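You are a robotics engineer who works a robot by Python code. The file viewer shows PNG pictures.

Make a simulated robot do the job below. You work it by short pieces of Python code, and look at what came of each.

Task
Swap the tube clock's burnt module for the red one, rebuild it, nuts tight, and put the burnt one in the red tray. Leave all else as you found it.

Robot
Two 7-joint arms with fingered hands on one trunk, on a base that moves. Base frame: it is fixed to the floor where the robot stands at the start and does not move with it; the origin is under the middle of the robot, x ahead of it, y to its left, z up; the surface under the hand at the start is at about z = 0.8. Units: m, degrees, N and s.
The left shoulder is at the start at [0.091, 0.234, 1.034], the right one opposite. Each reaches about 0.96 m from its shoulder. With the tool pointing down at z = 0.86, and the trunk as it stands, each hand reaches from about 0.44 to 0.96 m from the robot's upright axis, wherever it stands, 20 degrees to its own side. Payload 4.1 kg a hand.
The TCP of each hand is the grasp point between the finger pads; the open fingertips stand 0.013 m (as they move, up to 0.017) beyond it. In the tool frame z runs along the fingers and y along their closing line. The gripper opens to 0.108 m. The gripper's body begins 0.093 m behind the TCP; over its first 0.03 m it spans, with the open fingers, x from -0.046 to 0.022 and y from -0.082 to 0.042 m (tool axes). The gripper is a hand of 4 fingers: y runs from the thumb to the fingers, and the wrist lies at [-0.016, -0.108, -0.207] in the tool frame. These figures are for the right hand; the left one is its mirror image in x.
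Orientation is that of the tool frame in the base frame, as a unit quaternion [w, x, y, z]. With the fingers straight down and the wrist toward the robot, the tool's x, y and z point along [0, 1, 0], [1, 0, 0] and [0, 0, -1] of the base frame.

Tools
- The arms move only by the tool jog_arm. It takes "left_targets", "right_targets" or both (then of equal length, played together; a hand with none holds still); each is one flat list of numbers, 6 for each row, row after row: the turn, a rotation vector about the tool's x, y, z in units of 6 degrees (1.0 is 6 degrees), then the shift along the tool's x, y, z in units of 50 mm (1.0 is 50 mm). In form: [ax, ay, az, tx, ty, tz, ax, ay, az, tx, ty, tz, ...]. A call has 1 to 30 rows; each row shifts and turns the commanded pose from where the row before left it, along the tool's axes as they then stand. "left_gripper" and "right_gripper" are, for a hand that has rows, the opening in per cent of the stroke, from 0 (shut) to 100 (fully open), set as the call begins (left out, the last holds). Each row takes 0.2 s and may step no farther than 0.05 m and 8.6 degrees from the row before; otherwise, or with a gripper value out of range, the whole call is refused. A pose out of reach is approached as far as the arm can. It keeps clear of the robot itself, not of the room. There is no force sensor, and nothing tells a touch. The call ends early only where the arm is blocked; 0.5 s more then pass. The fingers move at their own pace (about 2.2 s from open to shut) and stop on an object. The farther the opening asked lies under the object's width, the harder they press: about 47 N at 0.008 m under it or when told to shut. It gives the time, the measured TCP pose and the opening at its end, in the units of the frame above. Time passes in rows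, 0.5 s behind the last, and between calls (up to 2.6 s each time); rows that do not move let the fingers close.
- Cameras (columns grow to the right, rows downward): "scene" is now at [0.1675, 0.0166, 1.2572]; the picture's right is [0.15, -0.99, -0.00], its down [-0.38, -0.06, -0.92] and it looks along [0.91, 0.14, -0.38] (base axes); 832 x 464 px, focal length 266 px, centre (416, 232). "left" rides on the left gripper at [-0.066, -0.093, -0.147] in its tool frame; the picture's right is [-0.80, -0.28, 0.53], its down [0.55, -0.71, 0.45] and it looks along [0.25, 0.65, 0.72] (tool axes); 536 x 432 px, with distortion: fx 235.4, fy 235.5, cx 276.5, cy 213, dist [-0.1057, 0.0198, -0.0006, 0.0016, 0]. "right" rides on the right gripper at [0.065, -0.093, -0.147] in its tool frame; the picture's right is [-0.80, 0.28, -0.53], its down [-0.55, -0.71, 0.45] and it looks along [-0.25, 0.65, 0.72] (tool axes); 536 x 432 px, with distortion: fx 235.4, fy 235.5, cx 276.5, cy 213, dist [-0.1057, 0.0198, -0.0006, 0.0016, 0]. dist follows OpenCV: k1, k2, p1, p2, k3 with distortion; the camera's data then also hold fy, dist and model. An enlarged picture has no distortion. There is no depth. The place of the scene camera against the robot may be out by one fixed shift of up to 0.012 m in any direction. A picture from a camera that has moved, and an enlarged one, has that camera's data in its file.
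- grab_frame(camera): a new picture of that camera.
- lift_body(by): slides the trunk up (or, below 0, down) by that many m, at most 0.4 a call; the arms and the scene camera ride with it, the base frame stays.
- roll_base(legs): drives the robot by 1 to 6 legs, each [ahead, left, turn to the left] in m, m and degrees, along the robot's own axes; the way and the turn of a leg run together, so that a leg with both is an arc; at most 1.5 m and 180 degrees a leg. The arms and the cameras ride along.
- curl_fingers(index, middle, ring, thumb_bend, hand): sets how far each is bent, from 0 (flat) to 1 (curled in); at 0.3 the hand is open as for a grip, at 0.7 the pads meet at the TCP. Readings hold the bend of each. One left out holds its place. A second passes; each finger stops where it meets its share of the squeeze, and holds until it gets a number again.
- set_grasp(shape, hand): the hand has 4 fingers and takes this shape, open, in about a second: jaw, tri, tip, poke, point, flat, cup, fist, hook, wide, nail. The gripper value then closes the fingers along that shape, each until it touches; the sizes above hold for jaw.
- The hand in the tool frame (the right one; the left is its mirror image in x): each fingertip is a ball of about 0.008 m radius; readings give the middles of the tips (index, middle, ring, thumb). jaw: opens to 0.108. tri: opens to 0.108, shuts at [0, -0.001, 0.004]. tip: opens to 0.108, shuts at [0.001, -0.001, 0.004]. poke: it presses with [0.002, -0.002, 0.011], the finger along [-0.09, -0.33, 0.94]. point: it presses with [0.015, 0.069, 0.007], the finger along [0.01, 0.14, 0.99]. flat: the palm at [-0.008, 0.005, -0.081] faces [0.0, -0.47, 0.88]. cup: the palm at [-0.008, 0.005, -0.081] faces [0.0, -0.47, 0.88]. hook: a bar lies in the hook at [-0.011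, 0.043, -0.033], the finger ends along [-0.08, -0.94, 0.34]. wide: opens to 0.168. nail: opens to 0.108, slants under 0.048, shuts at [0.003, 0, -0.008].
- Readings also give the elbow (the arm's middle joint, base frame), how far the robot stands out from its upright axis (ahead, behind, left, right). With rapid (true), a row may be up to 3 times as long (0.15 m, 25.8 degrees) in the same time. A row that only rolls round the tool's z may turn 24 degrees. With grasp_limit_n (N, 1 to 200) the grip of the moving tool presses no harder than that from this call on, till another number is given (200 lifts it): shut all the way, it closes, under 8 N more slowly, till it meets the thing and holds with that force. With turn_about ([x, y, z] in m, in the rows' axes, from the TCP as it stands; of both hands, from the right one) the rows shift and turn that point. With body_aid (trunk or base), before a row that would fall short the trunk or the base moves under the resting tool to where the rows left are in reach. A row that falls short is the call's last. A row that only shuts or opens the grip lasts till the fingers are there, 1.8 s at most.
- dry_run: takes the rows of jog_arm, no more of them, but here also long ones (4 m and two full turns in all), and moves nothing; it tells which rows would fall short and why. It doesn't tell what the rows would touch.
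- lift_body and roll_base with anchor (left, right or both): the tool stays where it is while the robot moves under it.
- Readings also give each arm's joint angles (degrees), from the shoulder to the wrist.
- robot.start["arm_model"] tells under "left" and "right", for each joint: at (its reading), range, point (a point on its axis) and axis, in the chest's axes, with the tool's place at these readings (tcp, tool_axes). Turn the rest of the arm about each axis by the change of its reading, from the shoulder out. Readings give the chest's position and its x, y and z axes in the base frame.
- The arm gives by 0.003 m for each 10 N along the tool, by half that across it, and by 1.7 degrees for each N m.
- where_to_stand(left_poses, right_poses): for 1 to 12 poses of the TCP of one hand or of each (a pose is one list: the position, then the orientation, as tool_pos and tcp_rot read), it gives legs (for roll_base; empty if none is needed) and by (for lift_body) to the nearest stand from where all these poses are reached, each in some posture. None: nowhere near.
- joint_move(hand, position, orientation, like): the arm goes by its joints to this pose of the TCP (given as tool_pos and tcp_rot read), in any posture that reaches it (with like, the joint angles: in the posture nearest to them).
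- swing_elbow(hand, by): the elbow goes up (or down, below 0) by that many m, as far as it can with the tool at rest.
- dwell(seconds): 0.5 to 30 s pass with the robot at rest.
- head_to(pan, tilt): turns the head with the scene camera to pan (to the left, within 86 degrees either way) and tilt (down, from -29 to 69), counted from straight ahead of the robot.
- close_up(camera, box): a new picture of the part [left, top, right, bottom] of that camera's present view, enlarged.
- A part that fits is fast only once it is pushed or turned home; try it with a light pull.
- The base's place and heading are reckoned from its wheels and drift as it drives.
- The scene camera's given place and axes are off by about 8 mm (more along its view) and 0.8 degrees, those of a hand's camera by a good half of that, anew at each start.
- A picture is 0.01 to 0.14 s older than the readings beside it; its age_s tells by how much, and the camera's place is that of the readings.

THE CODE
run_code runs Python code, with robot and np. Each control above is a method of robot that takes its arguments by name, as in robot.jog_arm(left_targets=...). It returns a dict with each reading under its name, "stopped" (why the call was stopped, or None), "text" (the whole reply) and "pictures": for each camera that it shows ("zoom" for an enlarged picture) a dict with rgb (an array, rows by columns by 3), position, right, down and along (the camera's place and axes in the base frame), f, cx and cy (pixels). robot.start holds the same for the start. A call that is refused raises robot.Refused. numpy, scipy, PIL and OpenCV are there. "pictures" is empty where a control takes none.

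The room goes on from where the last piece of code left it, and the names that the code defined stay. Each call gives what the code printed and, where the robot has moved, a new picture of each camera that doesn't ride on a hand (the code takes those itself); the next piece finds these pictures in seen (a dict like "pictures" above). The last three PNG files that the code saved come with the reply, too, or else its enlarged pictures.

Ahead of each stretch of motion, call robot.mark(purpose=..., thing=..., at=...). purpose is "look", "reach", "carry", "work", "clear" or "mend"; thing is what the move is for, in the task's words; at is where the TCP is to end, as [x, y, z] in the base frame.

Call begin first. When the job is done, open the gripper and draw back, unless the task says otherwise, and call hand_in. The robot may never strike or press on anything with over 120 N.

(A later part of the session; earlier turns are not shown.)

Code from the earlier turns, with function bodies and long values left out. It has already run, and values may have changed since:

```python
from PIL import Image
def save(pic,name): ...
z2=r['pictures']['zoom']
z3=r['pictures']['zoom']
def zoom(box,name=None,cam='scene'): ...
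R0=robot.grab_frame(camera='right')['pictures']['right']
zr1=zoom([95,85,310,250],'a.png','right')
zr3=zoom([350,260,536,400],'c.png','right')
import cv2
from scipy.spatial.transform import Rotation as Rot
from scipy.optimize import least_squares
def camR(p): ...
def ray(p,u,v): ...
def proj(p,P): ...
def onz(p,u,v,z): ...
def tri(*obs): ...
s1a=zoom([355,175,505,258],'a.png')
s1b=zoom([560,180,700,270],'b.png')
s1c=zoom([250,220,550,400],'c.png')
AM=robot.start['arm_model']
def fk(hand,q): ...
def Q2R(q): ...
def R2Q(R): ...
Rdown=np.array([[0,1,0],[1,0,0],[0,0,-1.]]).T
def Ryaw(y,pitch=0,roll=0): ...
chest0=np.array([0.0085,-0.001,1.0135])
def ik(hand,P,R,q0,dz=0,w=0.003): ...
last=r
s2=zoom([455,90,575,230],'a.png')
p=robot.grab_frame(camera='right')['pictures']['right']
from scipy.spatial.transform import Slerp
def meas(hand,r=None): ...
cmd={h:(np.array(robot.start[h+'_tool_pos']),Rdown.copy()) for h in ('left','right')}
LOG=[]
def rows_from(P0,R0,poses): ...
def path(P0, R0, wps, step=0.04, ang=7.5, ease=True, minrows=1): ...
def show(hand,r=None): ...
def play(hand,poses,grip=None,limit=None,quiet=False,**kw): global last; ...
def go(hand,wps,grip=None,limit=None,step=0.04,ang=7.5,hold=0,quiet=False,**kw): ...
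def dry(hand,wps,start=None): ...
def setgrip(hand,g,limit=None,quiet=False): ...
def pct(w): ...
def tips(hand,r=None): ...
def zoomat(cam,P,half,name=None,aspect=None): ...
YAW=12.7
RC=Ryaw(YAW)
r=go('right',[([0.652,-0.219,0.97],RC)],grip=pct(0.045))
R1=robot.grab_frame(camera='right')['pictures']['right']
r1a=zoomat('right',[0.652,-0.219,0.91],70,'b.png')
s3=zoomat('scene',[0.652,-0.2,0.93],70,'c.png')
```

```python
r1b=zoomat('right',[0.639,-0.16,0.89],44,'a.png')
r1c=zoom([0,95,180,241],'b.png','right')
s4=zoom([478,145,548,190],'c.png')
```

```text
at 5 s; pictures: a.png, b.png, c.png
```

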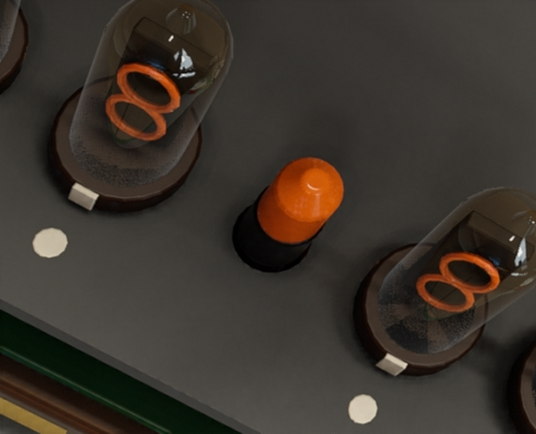

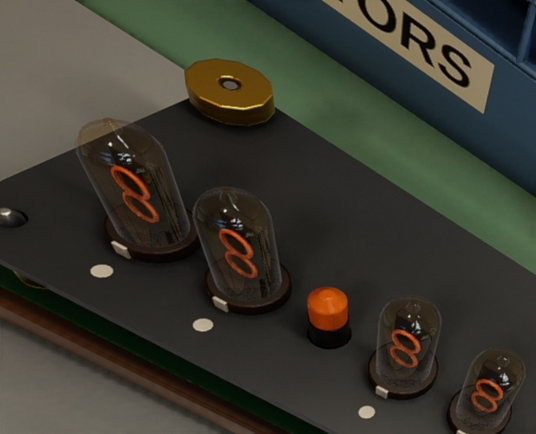

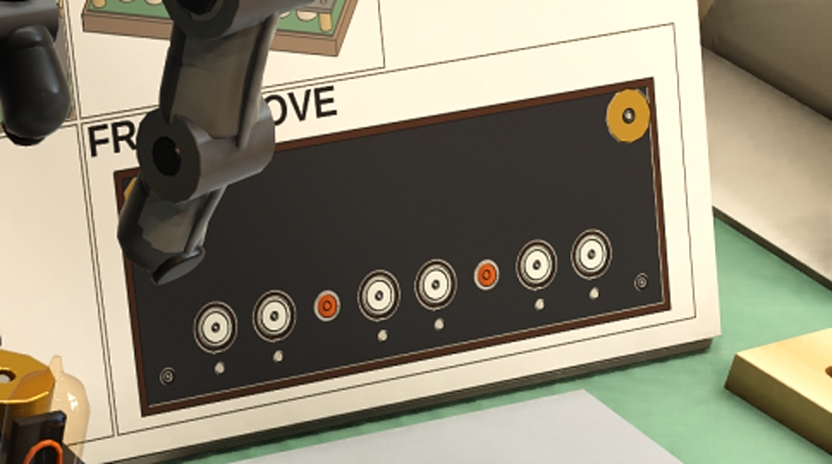

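```python
def blob(p,u,v,rad=14,thr=None):
    g=p['rgb'].astype(float).mean(2); H,W=g.shape
    x0,x1,y0,y1=max(0,int(u-rad)),min(W,int(u+rad+1)),max(0,int(v-rad)),min(H,int(v+rad+1))
    s=g[y0:y1,x0:x1]; lo,hi=np.percentile(s,20),s.max(); t=thr or (lo+hi)/2
    n,lab,st,cen=cv2.connectedComponentsWithStats((s>t).astype(np.uint8))
    k=1+np.argmin(np.linalg.norm(cen[1:]-[u-x0,v-y0],axis=1))
    m=cv2.dilate((lab==k).astype(np.uint8),np.ones((3,3)))>0
    w=np.clip((s-lo)/(np.median(s[lab==k])-lo),0,1)*m; yy,xx=np.mgrid[y0:y1,x0:x1]
    return (w*xx).sum()/w.sum()+0.5,(w*yy).sum()/w.sum()+0.5
for z in (z2,s1a,s3,s2,s1b,s1c,z3): z['cam']='scene'
for z in (zr1,r1a,r1b,r1c,zr3): z['cam']='right'
OBS=[] # (pic,name,u,v,sigma)
def addd(p,d,rad=14):
    for i,(u,v) in d.items():
        uu,vv=blob(p,u,v,rad); OBS.append((p,'dot%d'%i,uu,vv,0.5))
addd(z2,{0:(171,261),1:(248,257),2:(386,251),3:(461,248),4:(597,242),5:(671,239)},11)
addd(s1a,{0:(194,276),1:(275,258),2:(414,227),3:(488,211),4:(617,182),5:(686,167)},11)
addd(zr1,{0:(132,190),1:(192,216),2:(289,260),3:(337,281),4:(416,317),5:(455,335)},8)
addd(r1a,{4:(108,243),5:(209,296)},14)
addd(r1b,{3:(50,243),4:(363,409)},24)
addd(r1c,{0:(101,271),1:(203,325),2:(366,412)},15)
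def addp(name,*obs,s=1.0):
    for p,u,v in obs: OBS.append((p,name,u+0.5,v+0.5,s))
addp('nutL',(z2,73,114),(s1a,73,147),(zr1,145,65),(r1c,230,84))
addp('nutR',(z2,633,94),(s1a,654,33),(r1a,396,99),(s3,441,222))
addp('pinFL',(z2,104,255),(s1a,120,283),(zr1,77,159),(r1c,4,213),s=1.5)
addp('pinFR',(z2,735,229),(s1a,745,146),(zr1,490,346),(r1a,298,336),(s3,539,342),s=1.5)
addp('lamp1',(z2,309,166),(s1a,329,154),(zr1,264,186),(r1c,327,294),s=2)
addp('lamp2',(z2,517,158),(s1a,539,110),(zr1,401,253),(r1a,78,95),(r1b,316,180),s=2)
addp('plFL',(z2,77,286),(s1a,97,320),(zr1,39,168),s=1.5)
addp('plFR',(z2,779,256),(s1a,783,164),(zr1,500,366),(r1a,312,397),(s3,579,362),s=1.5)
CAL={c:np.zeros(6) for c in ('scene','right','left')}
def cor(p,cal=None):
    d=(cal or CAL)[p['cam']]; R=camR(p); Rn=R@Rot.from_rotvec(d[3:]).as_matrix()
    q=dict(p); q['position']=np.array(p['position'])+R@d[:3]; q['right'],q['down'],q['along']=Rn.T; return q
PTS={}; FIX=[]  # FIX: (pic,P,u,v,sigma) known points ; PRI: (name,P,sig3)
PRI=[]
def bundle(verbose=True):
    names=sorted({o[1] for o in OBS}); cams=['scene','right','left']
    pics={id(o[0]):o[0] for o in OBS+FIX}; pk=list(pics)
    # one small pose error for each resting pose of a camera
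    def key(p): return (p['cam'],)+tuple(np.round(p['position'],4))
    keys=sorted({key(p) for p in pics.values()})
    x0=np.concatenate([CAL[c] for c in cams]+[PTS[n] if n in PTS else tri(*[(cor(o[0]),o[2],o[3]) for o in OBS if o[1]==n])[0] for n in names]+[np.zeros(6*len(keys))])
    def f(x,det=False):
        cal={c:x[6*i:6*i+6] for i,c in enumerate(cams)}; P={n:x[18+3*i:21+3*i] for i,n in enumerate(names)}
        e=x[18+3*len(names):].reshape(-1,6); ek={k:e[i] for i,k in enumerate(keys)}
        cp={k:cor(p,{p['cam']:cal[p['cam']]+ek[key(p)]}) for k,p in pics.items()}
        r=[(proj(cp[id(p)],P[n])-[u,v])/s for p,n,u,v,s in OBS]
        r2=[(proj(cp[id(p)],X)-[u,v])/s for p,X,u,v,s in FIX]
        if det: return r,r2,cal,P,ek
        pr=[cal['scene']/np.r_[[0.008]*3,[0.012]*3],cal['right']/np.r_[[0.003]*3,[0.006]*3],cal['left']/np.r_[[0.003]*3,[0.006]*3],(e/np.r_[[0.0004]*3,[0.001]*3]).ravel()]
        pr+=[(P[n]-X)/sg for n,X,sg in PRI]
        ds=[P['dot%d'%i][2] for i in range(6)]; pr.append((np.array(ds)-np.mean(ds))/0.0001)
        return np.concatenate(r+r2+pr)
    s=least_squares(f,x0,x_scale=0.001,loss='soft_l1',f_scale=2,max_nfev=30)
    r,r2,cal,P,ek=f(s.x,True); CAL.update(cal); PTS.update(P)
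    if verbose:
        print('cost',s.cost,'rms',np.sqrt(np.mean(np.array(r)**2)),'fix',np.round(r2,1).tolist())
        for c in cams: print(c,np.round(cal[c][:3]*1000,1),np.round(np.degrees(cal[c][3:]),2))
        for n in names: print(n,P[n])
bundle()
def overlay(p,P,name,rad=None,col=(0,255,0)):
    im=p['rgb'].copy(); q=cor(p)
    for X in np.atleast_2d(P):
        u,v=proj(q,X); rr=2 if rad is None else rad*q['f']/((X-q['position'])@q['along'])
        cv2.circle(im,(int(round((u-.5)*16)),int(round((v-.5)*16))),int(rr*16),col,1,cv2.LINE_AA,4)
    Image.fromarray(im).save(name)
T=tips('right')[[0,1,3]]
r1d=zoomat('right',T.mean(0),70)
overlay(r1d,T,'a.png',0.008)
s3b=zoomat('scene',T.mean(0),50); overlay(s3b,T,'b.png',0.008)
Image.fromarray(np.clip(r1b['rgb'][130:300,190:380].astype(float)*5,0,255).astype(np.uint8)).resize((760,680),Image.BICUBIC).save('c.png')
```

```text
cost 7.359370835928013 rms 0.3172343499827708 fix []
scene [ 2.7  1.5 -3.6] [-0.11 -0.45 -0.5 ]
right [-0.1 -1.3  2.3] [0.06 0.07 0.03]
left [ 0.  0. -0.] [ 0.  0. -0.]
dot0 [ 0.5906 -0.0183  0.8765]
dot1 [ 0.5977 -0.0494  0.8765]
dot2 [ 0.6106 -0.1059  0.8765]
dot3 [ 0.6177 -0.137   0.8765]
dot4 [ 0.6306 -0.1935  0.8765]
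dot5 [ 0.6377 -0.2248  0.8765]
lamp1 [ 0.6227 -0.0733  0.9056]
lamp2 [ 0.6427 -0.1609  0.9055]
nutL [0.663  0.0264 0.8903]
nutR [ 0.7221 -0.2339  0.8908]
pinFL [0.5852 0.0089 0.8799]
pinFR [ 0.6449 -0.252   0.8797]
plFL [0.5719 0.0185 0.8744]
plFR [ 0.6365 -0.2665  0.875 ]
at 5 s; pictures: a.png, b.png, c.png
```

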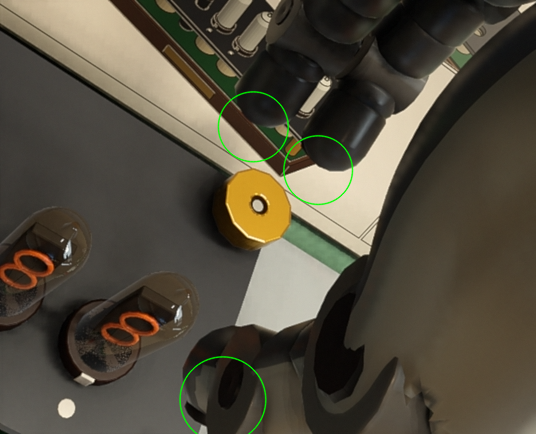

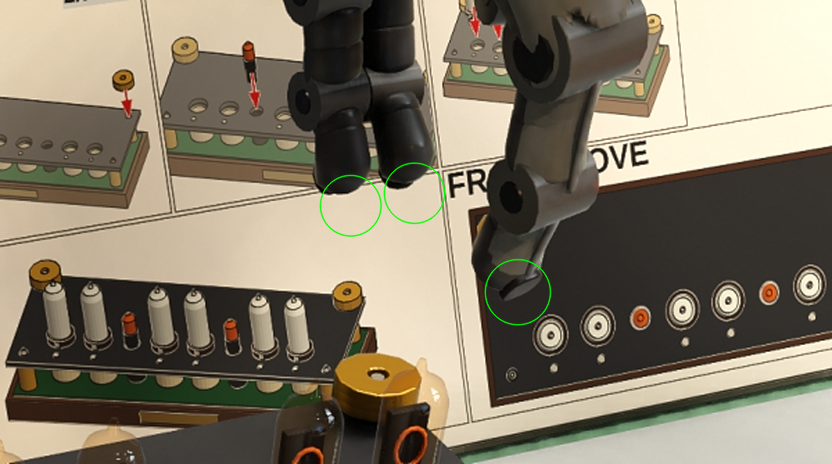

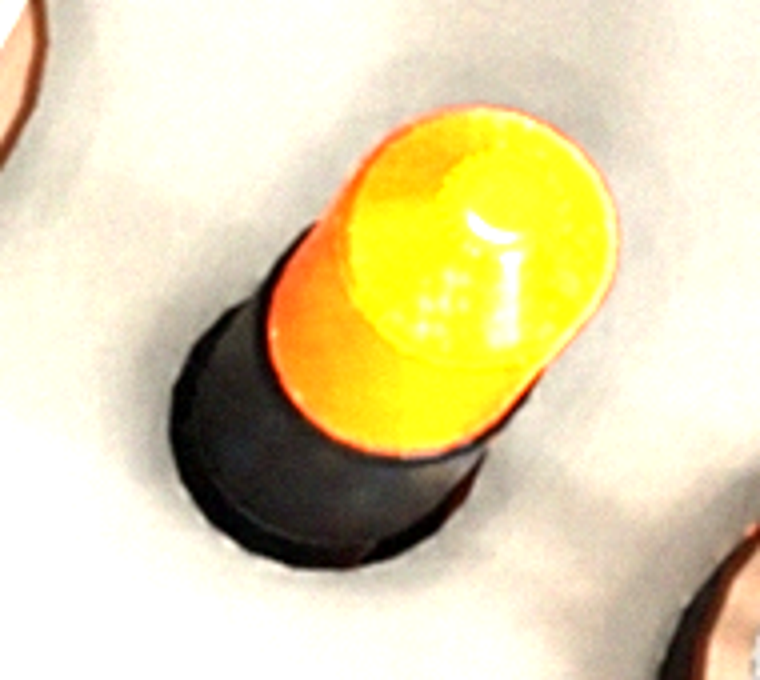

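```python
D=np.array([PTS['dot%d'%i] for i in range(6)])
eu=D[5]-D[0]; eu[2]=0; eu/=np.linalg.norm(eu); ev=np.array([-eu[1],eu[0],0]); ez=np.array([0,0,1.])
O=D.mean(0)+0.019*ev; YAW=float(np.degrees(np.arctan2(ev[1],ev[0]))); RC=Ryaw(YAW)
def C(u,v,w=0): return O+u*eu+v*ev+w*ez
def toC(P): return (np.array(P)-O)@np.array([eu,ev,ez]).T
print(O,YAW)
for n in sorted(PTS): print(n,np.round(toC(PTS[n])*1000,1))
TU=[-0.106,-0.074,-0.016,0.016,0.074,0.106]
bias={'right':np.array([-0.0003,0.0006,0.0024]),'left':np.zeros(3)}
G=C(TU[5],0,0.028)
robot.mark(purpose='reach',thing='rightmost tube of the clock',at=G.tolist())
r=go('right',[(G+[0,0,0.035]-bias['right'],RC),(G-bias['right'],RC,0.015)],grip=pct(0.036))
r2a=zoomat('right',G,60,'a.png'); s5=zoomat('scene',G,45,'b.png')
r2b=zoom([0,120,230,305],'c.png','right'); r2b['cam']='right'
```

```text
[ 0.6327 -0.1173  0.8765] 12.849940739693558
dot0 [-105.8  -19.    -0. ]
dot1 [-73.9 -19.   -0. ]
dot2 [-16. -19.   0.]
dot3 [ 15.9 -19.    0. ]
dot4 [ 73.9 -19.   -0. ]
dot5 [105.9 -19.    0. ]
lamp1 [-45.1   0.   29. ]
lamp2 [44.8  0.1 29. ]
nutL [-133.3   61.5   13.8]
nutR [133.6  61.2  14.2]
pinFL [-133.6  -18.3    3.4]
pinFR [134.1 -18.1   3.2]
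plFL [-145.9  -29.1   -2.1]
plFR [146.4 -29.5  -1.5]
right t 5.8 P [ 0.6538 -0.2205  0.9031] err mm [-2.8  0.7  1. ] rot err [-0.16 -0.02  0.06] open 0.0361 stop None
   tips [[0.009, 0.025, 0.0042], [-0.0083, 0.0254, 0.0039], [-0.0265, -0.0084, -0.0599], [-0.0027, -0.0261, 0.0033]] q [67.1, 64.5, -43.3, 99.0, -109.9, 77.3, -146.6] chest [0.0055, -0.0009, 1.02]
at 6 s; pictures: scene, a.png, b.png, c.png
```

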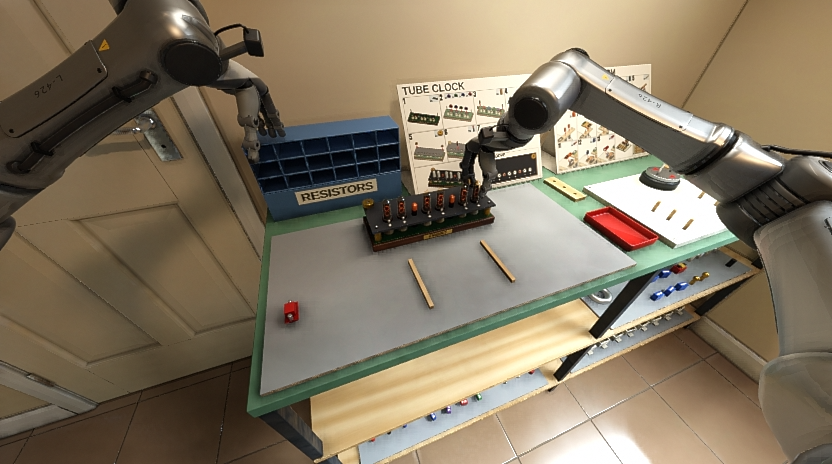

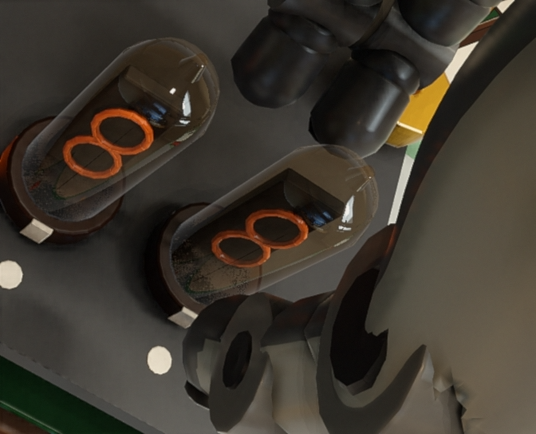

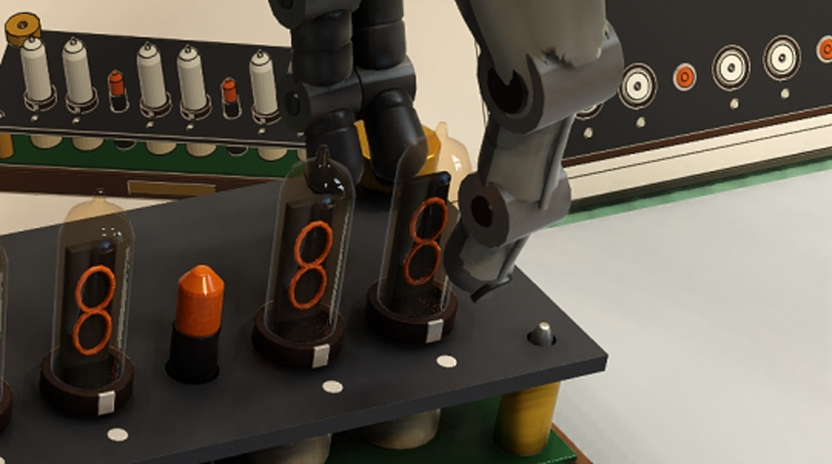

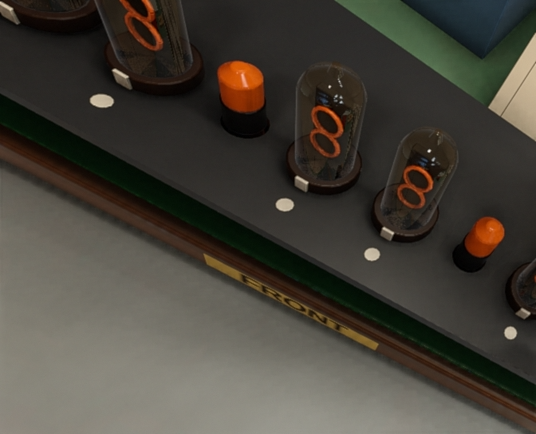

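```python
r=robot.grab_frame(camera='right'); print(r['text']); print(r.keys())
p=r['pictures']['right']; print(p['position'],r2a['position'],r2b['position'])
P,R=meas('right'); print(P+R@np.array([0.065,-0.093,-0.147]))
print((np.array(R1['position'])-meas('right',LOG[0][2])[0])@meas('right',LOG[0][2])[1], (np.array(R0['position'])-meas('right',robot.start)[0])@meas('right',robot.start)[1])
```

```text
taken
dict_keys(['stopped', 'text', 'taken', 'pictures'])
[ 0.5502 -0.178   1.0509] [ 0.5502 -0.178   1.0509] [ 0.5502 -0.178   1.0509]
[ 0.5486 -0.1775  1.0499]
[ 0.0653 -0.093  -0.1472] [ 0.0645 -0.0934 -0.1475]
at 6 s; pictures: none, as the robot has not moved
```

```python
Rtc={};Ptc={}
Pm,Rm=meas('right',robot.start)
Rtc['right']=Rm.T@camR(R0); Ptc['right']=np.array([0.0650,-0.0932,-0.1473])
print(Rtc['right'].T)
Mx=np.diag([-1,1,1.])
Rtc['left']=Mx@Rtc['right']@Mx; Ptc['left']=Mx@Ptc['right']; print(Rtc['left'].T)
def now(hand,verbose=False):
    p=robot.grab_frame(camera=hand)['pictures'][hand]
    R=camR(p)@Rtc[hand].T; P=np.array(p['position'])-R@Ptc[hand]
    if verbose: print('now',hand,P,'err',np.round((P-cmd[hand][0])*1000,1),'rot',np.round(Rot.from_matrix(R@cmd[hand][1].T).as_rotvec(degrees=True),2),'C',np.round(toC(P)*1000,1))
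    return P,R
now('right',1); now('left',1)
addd(r2a,{5:(159,360)},20)
addd(r2b,{1:(102,101),2:(285,205),3:(372,254),4:(510,333)},16)
bundle()
robot.mark(purpose='reach',thing='rightmost tube of the clock',at=G.tolist())
r=setgrip('right',0,limit=20)
now('right',1)
print(np.round(toC(tips('right'))*1000,1), r['right_bend'])
r3a=zoomat('right',G,60,'a.png'); s6=zoomat('scene',G,45,'b.png')
```

```text
[[-0.7968  0.2845 -0.5331]
 [-0.5506 -0.7053  0.4466]
 [-0.2489  0.6493  0.7186]]
[[-0.7968 -0.2845  0.5331]
 [ 0.5506 -0.7053  0.4466]
 [ 0.2489  0.6493  0.7186]]
now right [ 0.6558 -0.2212  0.904 ] err [-0.7 -0.   1.9] rot [-0.17 -0.14 -0.07] C [106.5  -0.6  27.5]
now left [0.6737 0.1929 1.0198] err [ 0.8 -0.6  2.5] rot [-0.04  0.12  0.08] C [-293.3  109.   143.2]
cost 8.65396773551121 rms 0.31195224943762245 fix []
scene [ 2.7  1.4 -3.5] [-0.13 -0.38 -0.48]
right [ 0.1 -1.3  2.7] [-0.01  0.11  0.04]
left [ 0.  0. -0.] [-0.  0.  0.]
dot0 [ 0.5911 -0.019   0.876 ]
dot1 [ 0.5982 -0.0501  0.876 ]
dot2 [ 0.611  -0.1066  0.876 ]
dot3 [ 0.6181 -0.1378  0.876 ]
dot4 [ 0.631  -0.1944  0.876 ]
dot5 [ 0.6381 -0.2257  0.876 ]
lamp1 [ 0.6231 -0.074   0.9051]
lamp2 [ 0.6431 -0.1617  0.9051]
nutL [0.6636 0.0257 0.8897]
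nutR [ 0.7226 -0.235   0.8902]
pinFL [0.5857 0.0083 0.8794]
pinFR [ 0.6452 -0.253   0.8792]
plFL [0.5724 0.018  0.8739]
plFR [ 0.6368 -0.2675  0.8745]
right t 7.5 P [ 0.6559 -0.22    0.9012] err mm [-0.7  1.2 -0.9] rot err [-0.16 -0.02  0.06] open 0.0105 stop None
   tips [[0.0098, 0.0069, 0.0036], [-0.0099, 0.0129, 0.0038], [-0.0273, -0.0076, -0.062], [0.0008, -0.0152, 0.0026]] q [67.0, 64.5, -43.3, 99.0, -110.0, 77.2, -146.6] chest [0.0054, -0.0009, 1.0199]
now right [ 0.6559 -0.2202  0.9022] err [-0.7  1.   0.1] rot [ 0.03 -0.12 -0.05] C [105.5  -0.3  25.7]
[[ 95.5   6.7  21.1]
 [115.2  12.7  20.9]
 [132.5  -7.8  86.8]
 [104.6 -15.4  22.1]] [0.7, 0.66, 0.96, 0.65]
at 8 s; pictures: scene, a.png, b.png
```

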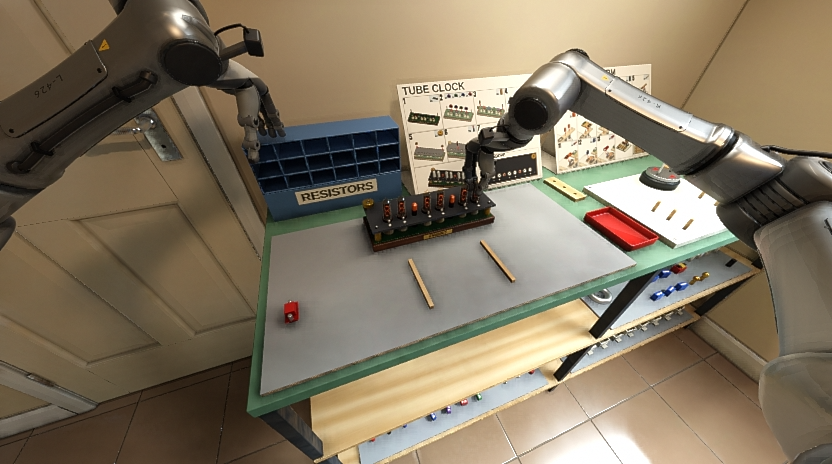

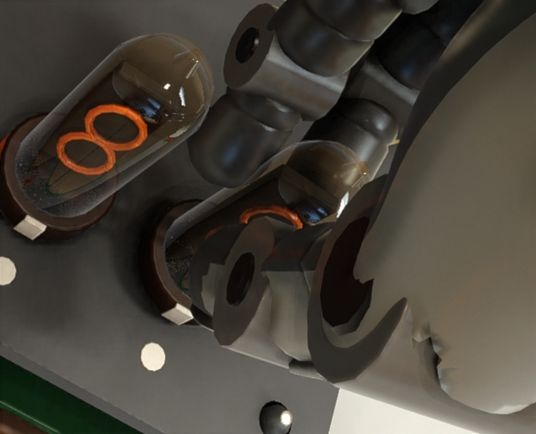

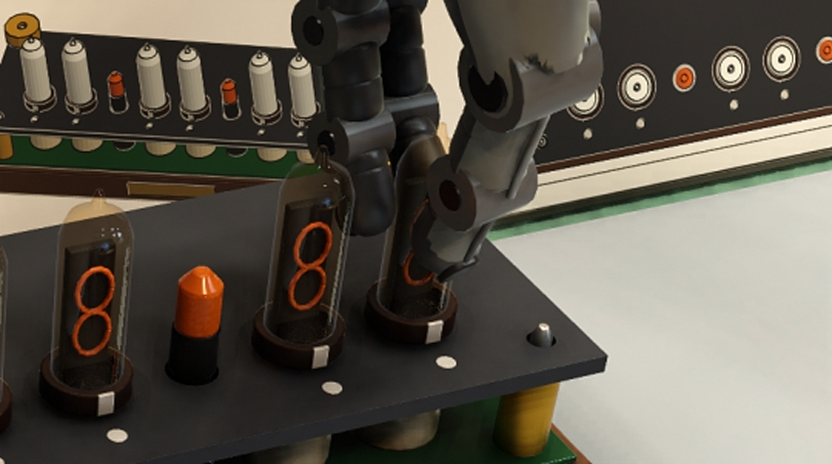

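```python
def circ(t):
    t=np.array(t)[[0,1,3],:2]; A=2*(t[1:]-t[0]); b=(t[1:]**2).sum(1)-(t[0]**2).sum(); c=np.linalg.solve(A,b); return c,np.linalg.norm(t[0]-c)
print(circ(last['right_fingertips']))
REC={5:dict(cmd=cmd['right'],now=now('right'),tips=last['right_fingertips'])}
Pc=cmd['right'][0].copy()
robot.mark(purpose='work',thing='pull the rightmost tube out of its socket',at=(Pc+[0,0,0.008]).tolist())
r=go('right',[(Pc+[0,0,0.008],RC)],step=0.003)
now('right',1); print(circ(last['right_fingertips']))
r4a=zoomat('right',G+[0,0,0.008],60,'a.png'); s7=zoomat('scene',G,45,'b.png')
```

```text
(array([-0.0033, -0.0007]), np.float64(0.015096715048232758))
right t 8.8 P [ 0.653  -0.2206  0.91  ] err mm [-3.6  0.6 -0.1] rot err [-0.16 -0.02  0.06] open 0.0091 stop None
   tips [[0.0087, 0.0071, 0.0034], [-0.0099, 0.0129, 0.0038], [-0.0264, -0.0037, -0.0708], [0.0005, -0.0127, 0.0017]] q [67.8, 64.7, -43.1, 98.7, -109.3, 77.9, -146.8] chest [0.0053, -0.001, 1.02]
now right [ 0.6555 -0.221   0.9128] err [-1.1  0.2  2.7] rot [ 0.04 -0.17 -0.09] C [106.2  -0.9  36.3]
(array([-0.0035,  0.0006]), np.float64(0.013872534700177765))
at 9 s; pictures: scene, a.png, b.png
```

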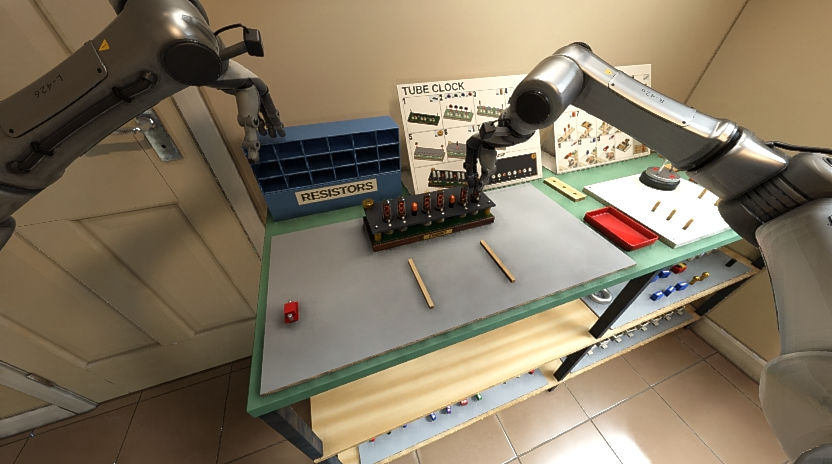

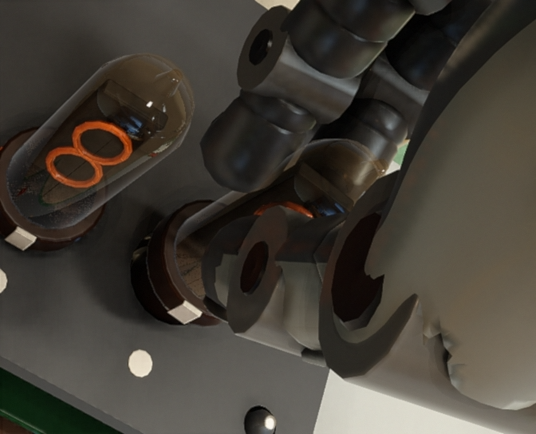

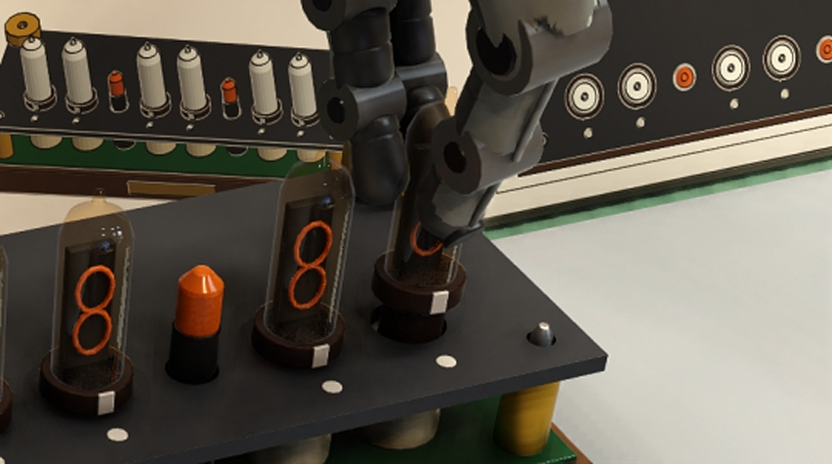

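```python
robot.mark(purpose='carry',thing='rightmost tube',at=(Pc+[0,0,0.05]).tolist())
r=go('right',[(Pc+[0,0,0.05],RC)],step=0.012)
Pn,Rn=now('right',1); print(circ(last['right_fingertips']))
r5a=zoomat('right',G+[0,0,0.02],60,'a.png'); s8=zoomat('scene',G+[0,0,0.01],45,'b.png')
```

```text
right t 10.3 P [ 0.6564 -0.2205  0.9539] err mm [-0.2  0.7  1.8] rot err [-0.16 -0.02  0.06] open 0.0087 stop None
   tips [[0.009, 0.0057, 0.0043], [-0.0085, 0.0127, 0.0033], [-0.0264, -0.0037, -0.0708], [0.0002, -0.0134, 0.0033]] q [72.0, 64.8, -42.2, 96.5, -106.6, 81.3, -148.2] chest [0.0054, -0.0009, 1.0199]
now right [ 0.6559 -0.2195  0.9547] err [-0.7  1.7  2.5] rot [ 0.04 -0.21 -0.1 ] C [104.9  -0.1  78.1]
(array([-0.0035, -0.0001]), np.float64(0.013773983923908677))
at 10 s; pictures: scene, a.png, b.png
```

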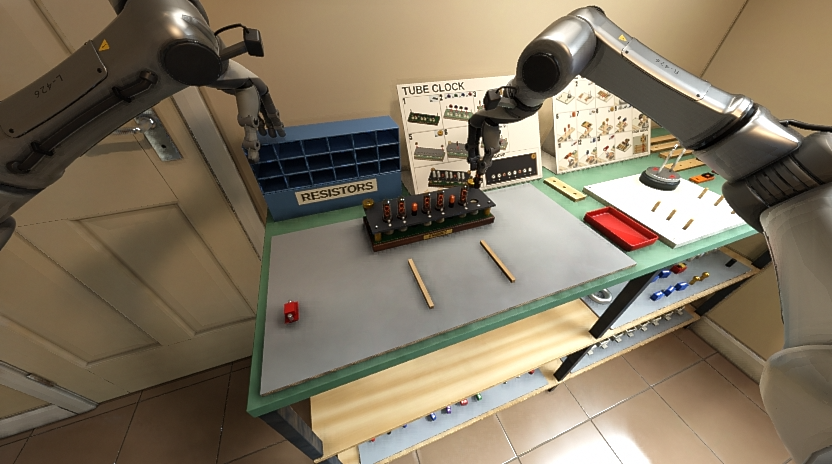

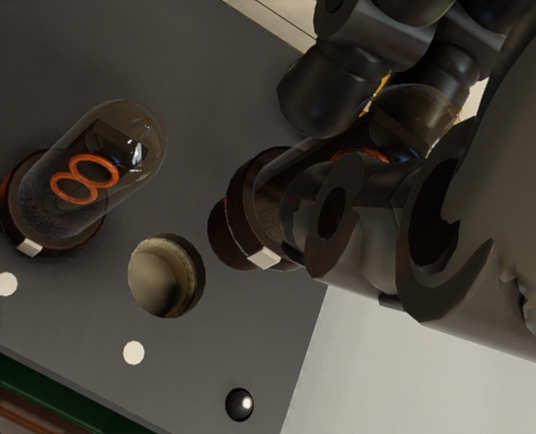

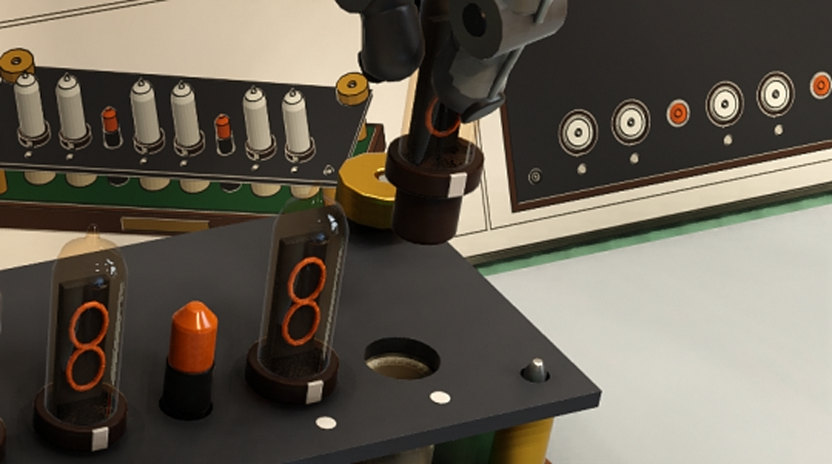

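```python
def updC():
    global eu,ev,O,YAW,RC
    D=np.array([PTS['dot%d'%i] for i in range(6)])
    eu=D[5]-D[0]; eu[2]=0; eu/=np.linalg.norm(eu); ev=np.array([-eu[1],eu[0],0])
    O=D.mean(0)+0.019*ev; YAW=float(np.degrees(np.arctan2(ev[1],ev[0]))); RC=Ryaw(YAW)
updC()
def ring(c,r,ax=(0,0,1),n=48):
    ax=np.array(ax,float); ax/=np.linalg.norm(ax); a=np.cross(ax,[1,0,0.]); a/=np.linalg.norm(a); b=np.cross(ax,a)
    t=np.linspace(0,2*np.pi,n+1); return np.array(c)+r*(np.outer(np.cos(t),a)+np.outer(np.sin(t),b))
def draw(p,curves,name=None,crop=None,scale=1,gain=1,col=(0,255,0)):
    im=np.clip(255*(p['rgb']/255.)**(1/gain),0,255).astype(np.uint8); q=cor(p); x0=y0=0
    if crop: x0,y0,x1,y1=crop; im=im[y0:y1,x0:x1]
    im=cv2.resize(im,None,fx=scale,fy=scale,interpolation=cv2.INTER_CUBIC); im=np.ascontiguousarray(im)
    for c in curves:
        uv=(proj(q,np.atleast_2d(c))-[x0,y0])*scale-0.5
        if len(uv)==1: cv2.drawMarker(im,tuple(int(round(a)) for a in uv[0]),col,cv2.MARKER_CROSS,8,1)
        else: cv2.polylines(im,[np.round(uv*16).astype(np.int32)],False,col,1,cv2.LINE_AA,4)
    if name: Image.fromarray(im).save(name)
    return im
def tubemodel(c,ax=(0,0,1)):  # c: centre of collar underside
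    ax=np.array(ax,float); ax/=np.linalg.norm(ax)
    return [ring(c,0.012,ax),ring(c+0.006*ax,0.012,ax),ring(c-0.015*ax,0.008,ax),ring(c+0.044*ax,0.009,ax),c+0.056*ax]
dz=Pn-REC[5]['now'][0]
cs=tubemodel(C(TU[4],0,0.001))+tubemodel(C(TU[5],0,0.001)+dz)+[ring(C(TU[5],0,0),0.0095)]
draw(s8,cs,'a.png',(220,0,620,464),2,1.8); draw(r5a,cs,'b.png',(0,50,500,400),2,1.8)
print(tri((cor(s1b),454.5,428.5),(cor(zr3),53.5,349.5)))
```

```text
(array([ 0.4718, -0.5251,  0.8174]), [0.0005, 0.0005])
at 10 s; pictures: a.png, b.png
```

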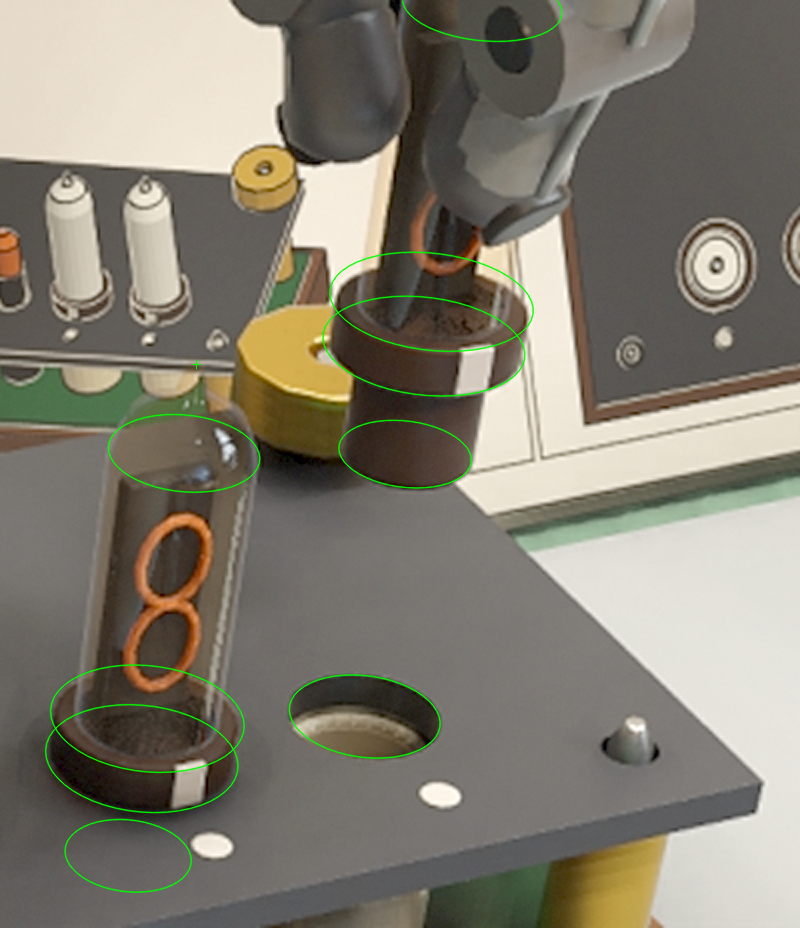

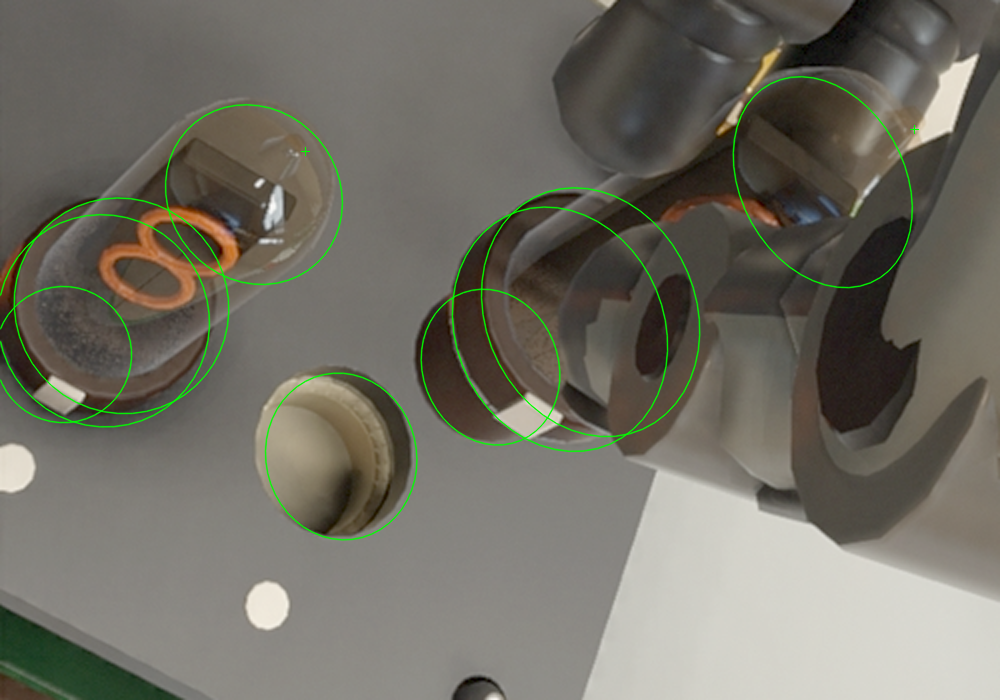

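```python
bias['right']=np.array([-0.0008,0.0008,0.0022])
ZM=0.8175
RP={'right':Ryaw(YAW-20),'left':Ryaw(YAW)}
PK={5:C(0.29,-0.02),4:C(0.245,-0.02),3:C(0.20,-0.02),0:C(-0.29,-0.02),1:C(-0.245,-0.02),2:C(-0.20,-0.02)}
h=REC[5]['now'][0][2]-(O[2]-0.014); print('tcp over plug bottom',h)
T=PK[5].copy(); T[2]=ZM+h
b=bias['right']
wps=[(np.r_[T[:2]*0.5+Pc[:2]*0.5,0.952],Ryaw(YAW-10)),(np.r_[T[:2],0.915]-b,RP['right']),(T+[0,0,0.012]-b,RP['right'],0.025)]
print(dry('right',wps))
robot.mark(purpose='carry',thing='rightmost tube, to stand on the mat',at=T.tolist())
r=go('right',wps)
Pn,Rn=now('right',1); print(circ(last['right_fingertips']))
r6=robot.grab_frame(camera='right')['pictures']['right']; r6['cam']='right'; save(r6,'a.png')
s9=zoomat('scene',T+[0.03,0,0],60,'b.png')
r6a=zoomat('right',C(0.36,0.108,-0.058),45,'c.png')
```

```text
tcp over plug bottom 0.04018146961780178
every row is in reach
right fingertips at the last pose, as now bent (base frame): [[0.685, -0.398, 0.864], [0.689, -0.417, 0.864], [0.67, -0.433, 0.939], [0.665, -0.405, 0.865]]
right t 12.4 P [ 0.6788 -0.4068  0.8661] err mm [ 0.2 -0.7 -1.4] rot err [-0.16  0.01  0.23] open 0.0095 stop None
   tips [[0.0105, 0.0059, 0.0039], [-0.0085, 0.0127, 0.0033], [-0.0264, -0.0037, -0.0708], [0.0005, -0.0132, 0.002]] q [57.8, 77.2, -42.1, 89.4, -109.8, 70.1, -147.2] chest [0.0049, -0.0005, 1.0139]
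now right [ 0.6783 -0.4066  0.8671] err [-0.3 -0.5 -0.3] rot [-0.06 -0.04  0.08] C [291.4 -19.8  -8.9]
(array([-0.0022,  0.0004]), np.float64(0.013842371644860256))
at 12 s; pictures: scene, a.png, b.png, c.png
```

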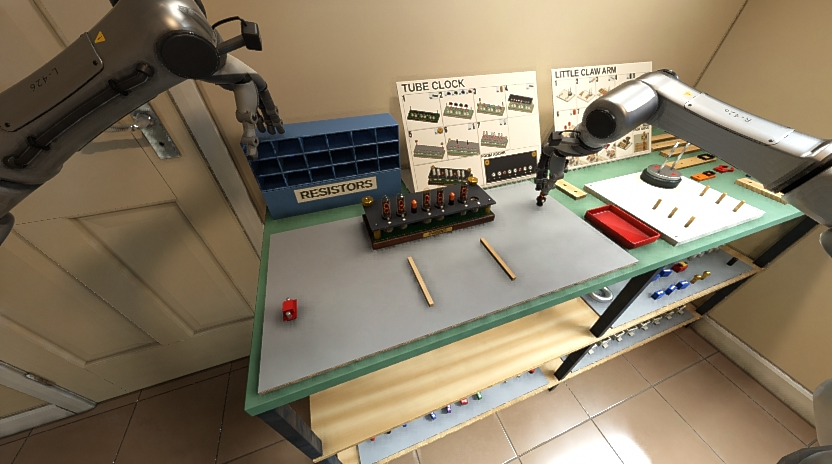

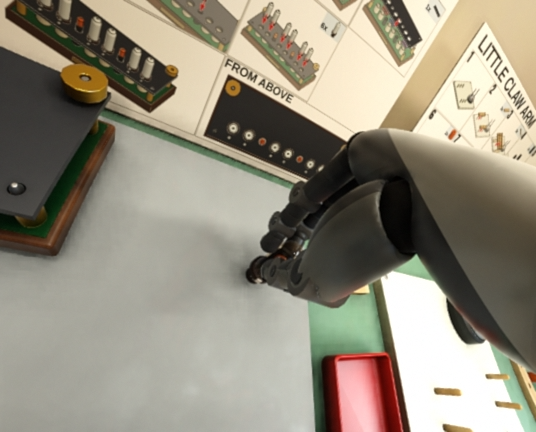

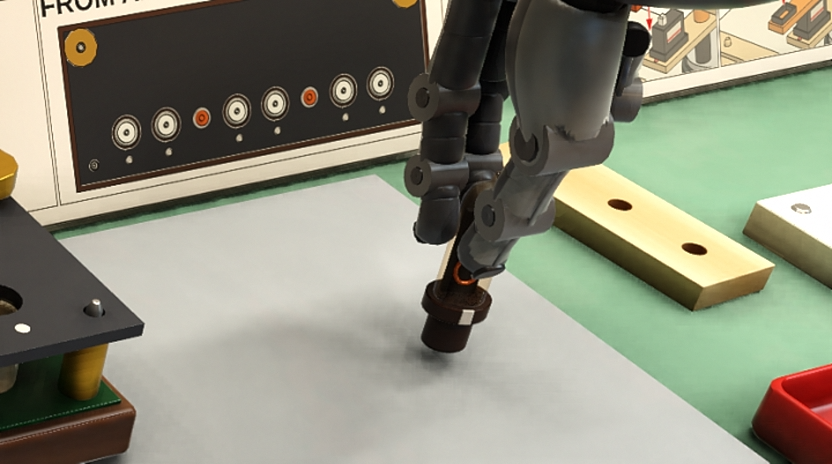

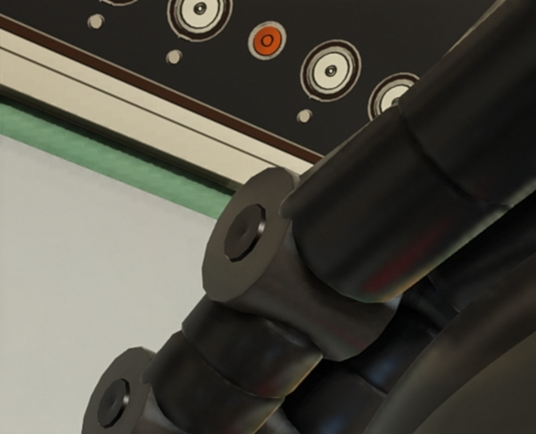

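```python
r6b=zoom([270,300,400,405],'a.png','right'); r6b['cam']='right'
def edgepts(p,pts,n=12,half=8,ch=0):
    a,b=np.array(pts,float); d=(b-a)/np.linalg.norm(b-a); nn=np.array([-d[1],d[0]]); out=[]
    g=p['rgb'][...,ch].astype(np.float32)
    for t in np.linspace(0,1,n):
        c=a+(b-a)*t; s=np.arange(-half,half+.01,0.25); xy=c+np.outer(s,nn)
        v=cv2.remap(g,xy[:,0].astype(np.float32)[None],xy[:,1].astype(np.float32)[None],cv2.INTER_LINEAR)[0]
        gr=np.abs(np.gradient(np.convolve(v,np.ones(5)/5,'same')))[4:-4]; k=np.argmax(gr); w=gr*(np.abs(np.arange(len(gr))-k)<8)
        out.append(c+nn*(w*s[4:-4]).sum()/w.sum()+0.5)
    return np.array(out)
e1=edgepts(s9,[(520,282),(760,458)])
a0=proj(r6b,onz(r6,309,315,0.82)); a1=proj(r6b,onz(r6,312,395,0.82)); print(a0,a1)
e2=edgepts(r6b,[a0,a1],half=14)
for z in (0.812,0.815,0.818,0.821):
    print(z,np.round([toC(onz(cor(s9),*e,z))[0]*1000 for e in e1[::3]],1),np.round([toC(onz(cor(r6b),*e,z))[0]*1000 for e in e2[::3]],1))
r6c=zoom([0,50,150,171],'b.png','right'); r6c['cam']='right'
r6d=zoom([0,150,130,255],'c.png','right'); r6d['cam']='right'
```

```text
[158.8001  55.8591] [174.7761 373.1679]
0.812 [372.2 371.9 371.7 371.5] [366.2 366.1 366.1 366. ]
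0.815 [367.9 367.7 367.5 367.3] [363.7 363.7 363.6 363.5]
0.818 [363.7 363.5 363.2 363.1] [361.2 361.2 361.1 361. ]
0.821 [359.5 359.2 359.  358.8] [358.8 358.7 358.6 358.5]
at 12 s; pictures: a.png, b.png, c.png
```

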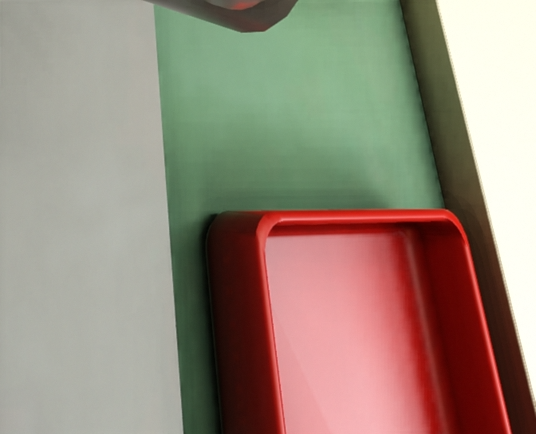

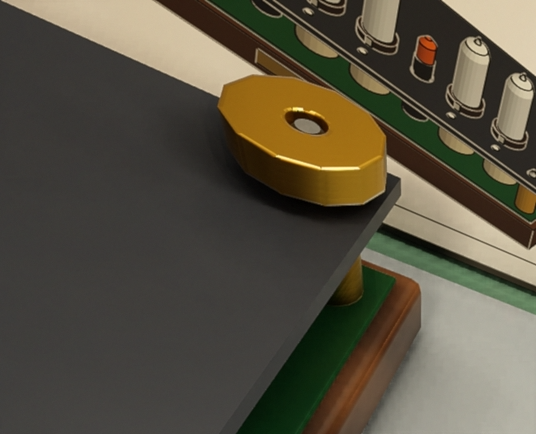

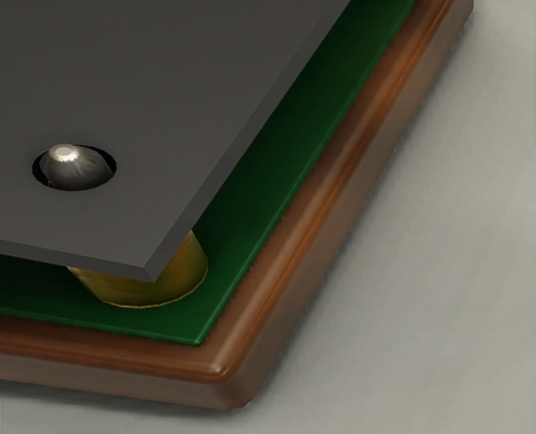

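```python
addp('nutR',(r6c,308,126),s=1.5); addp('pinFR',(r6d,63,152),s=2); addp('plFR',(r6d,146,268),s=2)
addd(r5a,{5:(133,352)},16); addd(s8,{4:(326,423),5:(440,397)},14); addd(s9,{5:(22,328)},11)
bundle(); updC()
for z in (0.815,0.818,0.821):
    print(z,np.round([toC(onz(cor(s9),*e,z))[0]*1000 for e in e1[::3]],1),np.round([toC(onz(cor(r6b),*e,z))[0]*1000 for e in e2[::3]],1))
Pk=cmd['right'][0].copy(); Pk[2]=0.8215+h
robot.mark(purpose='carry',thing='rightmost tube, to stand on the mat',at=Pk.tolist())
r=go('right',[(Pk,RP['right'])],step=0.003)
Pn,Rn=now('right',1); print(circ(last['right_fingertips']))
s10=zoomat('scene',T+[0,0,-0.02],35,'a.png')
r7=zoomat('right',T+[0,0,-0.02],45,'b.png')
```

```text
cost 11.918111677046792 rms 0.32876487419322237 fix []
scene [ 2.8  0.8 -3.1] [-0.26 -0.42 -0.48]
right [-0.5 -0.9  2.9] [0.03 0.1  0.05]
left [-0.  0. -0.] [ 0. -0.  0.]
dot0 [ 0.5907 -0.0185  0.8755]
dot1 [ 0.5978 -0.0497  0.8755]
dot2 [ 0.6106 -0.1062  0.8755]
dot3 [ 0.6177 -0.1373  0.8755]
dot4 [ 0.6306 -0.1938  0.8755]
dot5 [ 0.6376 -0.2251  0.8755]
lamp1 [ 0.6227 -0.0735  0.9046]
lamp2 [ 0.6427 -0.1612  0.9045]
nutL [0.6631 0.0262 0.8892]
nutR [ 0.7231 -0.2348  0.8886]
pinFL [0.5853 0.0087 0.8789]
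pinFR [ 0.6447 -0.2522  0.8788]
plFL [0.5719 0.0183 0.8735]
plFR [ 0.6361 -0.2666  0.8743]
0.815 [366.1 366.  365.9 365.8] [363.4 363.3 363.2 363.1]
0.818 [361.9 361.8 361.6 361.6] [360.9 360.8 360.7 360.6]
0.821 [357.7 357.6 357.4 357.4] [358.4 358.3 358.2 358.1]
right t 13.3 P [ 0.6765 -0.4066  0.8604] err mm [-2.1 -0.5 -1.3] rot err [-0.16  0.01  0.23] open 0.0094 stop None
   tips [[0.0105, 0.0059, 0.0039], [-0.0085, 0.0127, 0.0033], [-0.0264, -0.0037, -0.0708], [0.0005, -0.0132, 0.002]] q [57.3, 77.2, -42.2, 89.6, -110.0, 69.5, -147.0] chest [0.0049, -0.0003, 1.0139]
now right [ 0.6783 -0.4069  0.8619] err [-0.3 -0.9  0.2] rot [-0.18  0.03  0.12] C [292.3 -19.6 -13.6]
(array([-0.0022,  0.0004]), np.float64(0.013842371644860256))
at 13 s; pictures: scene, a.png, b.png
```

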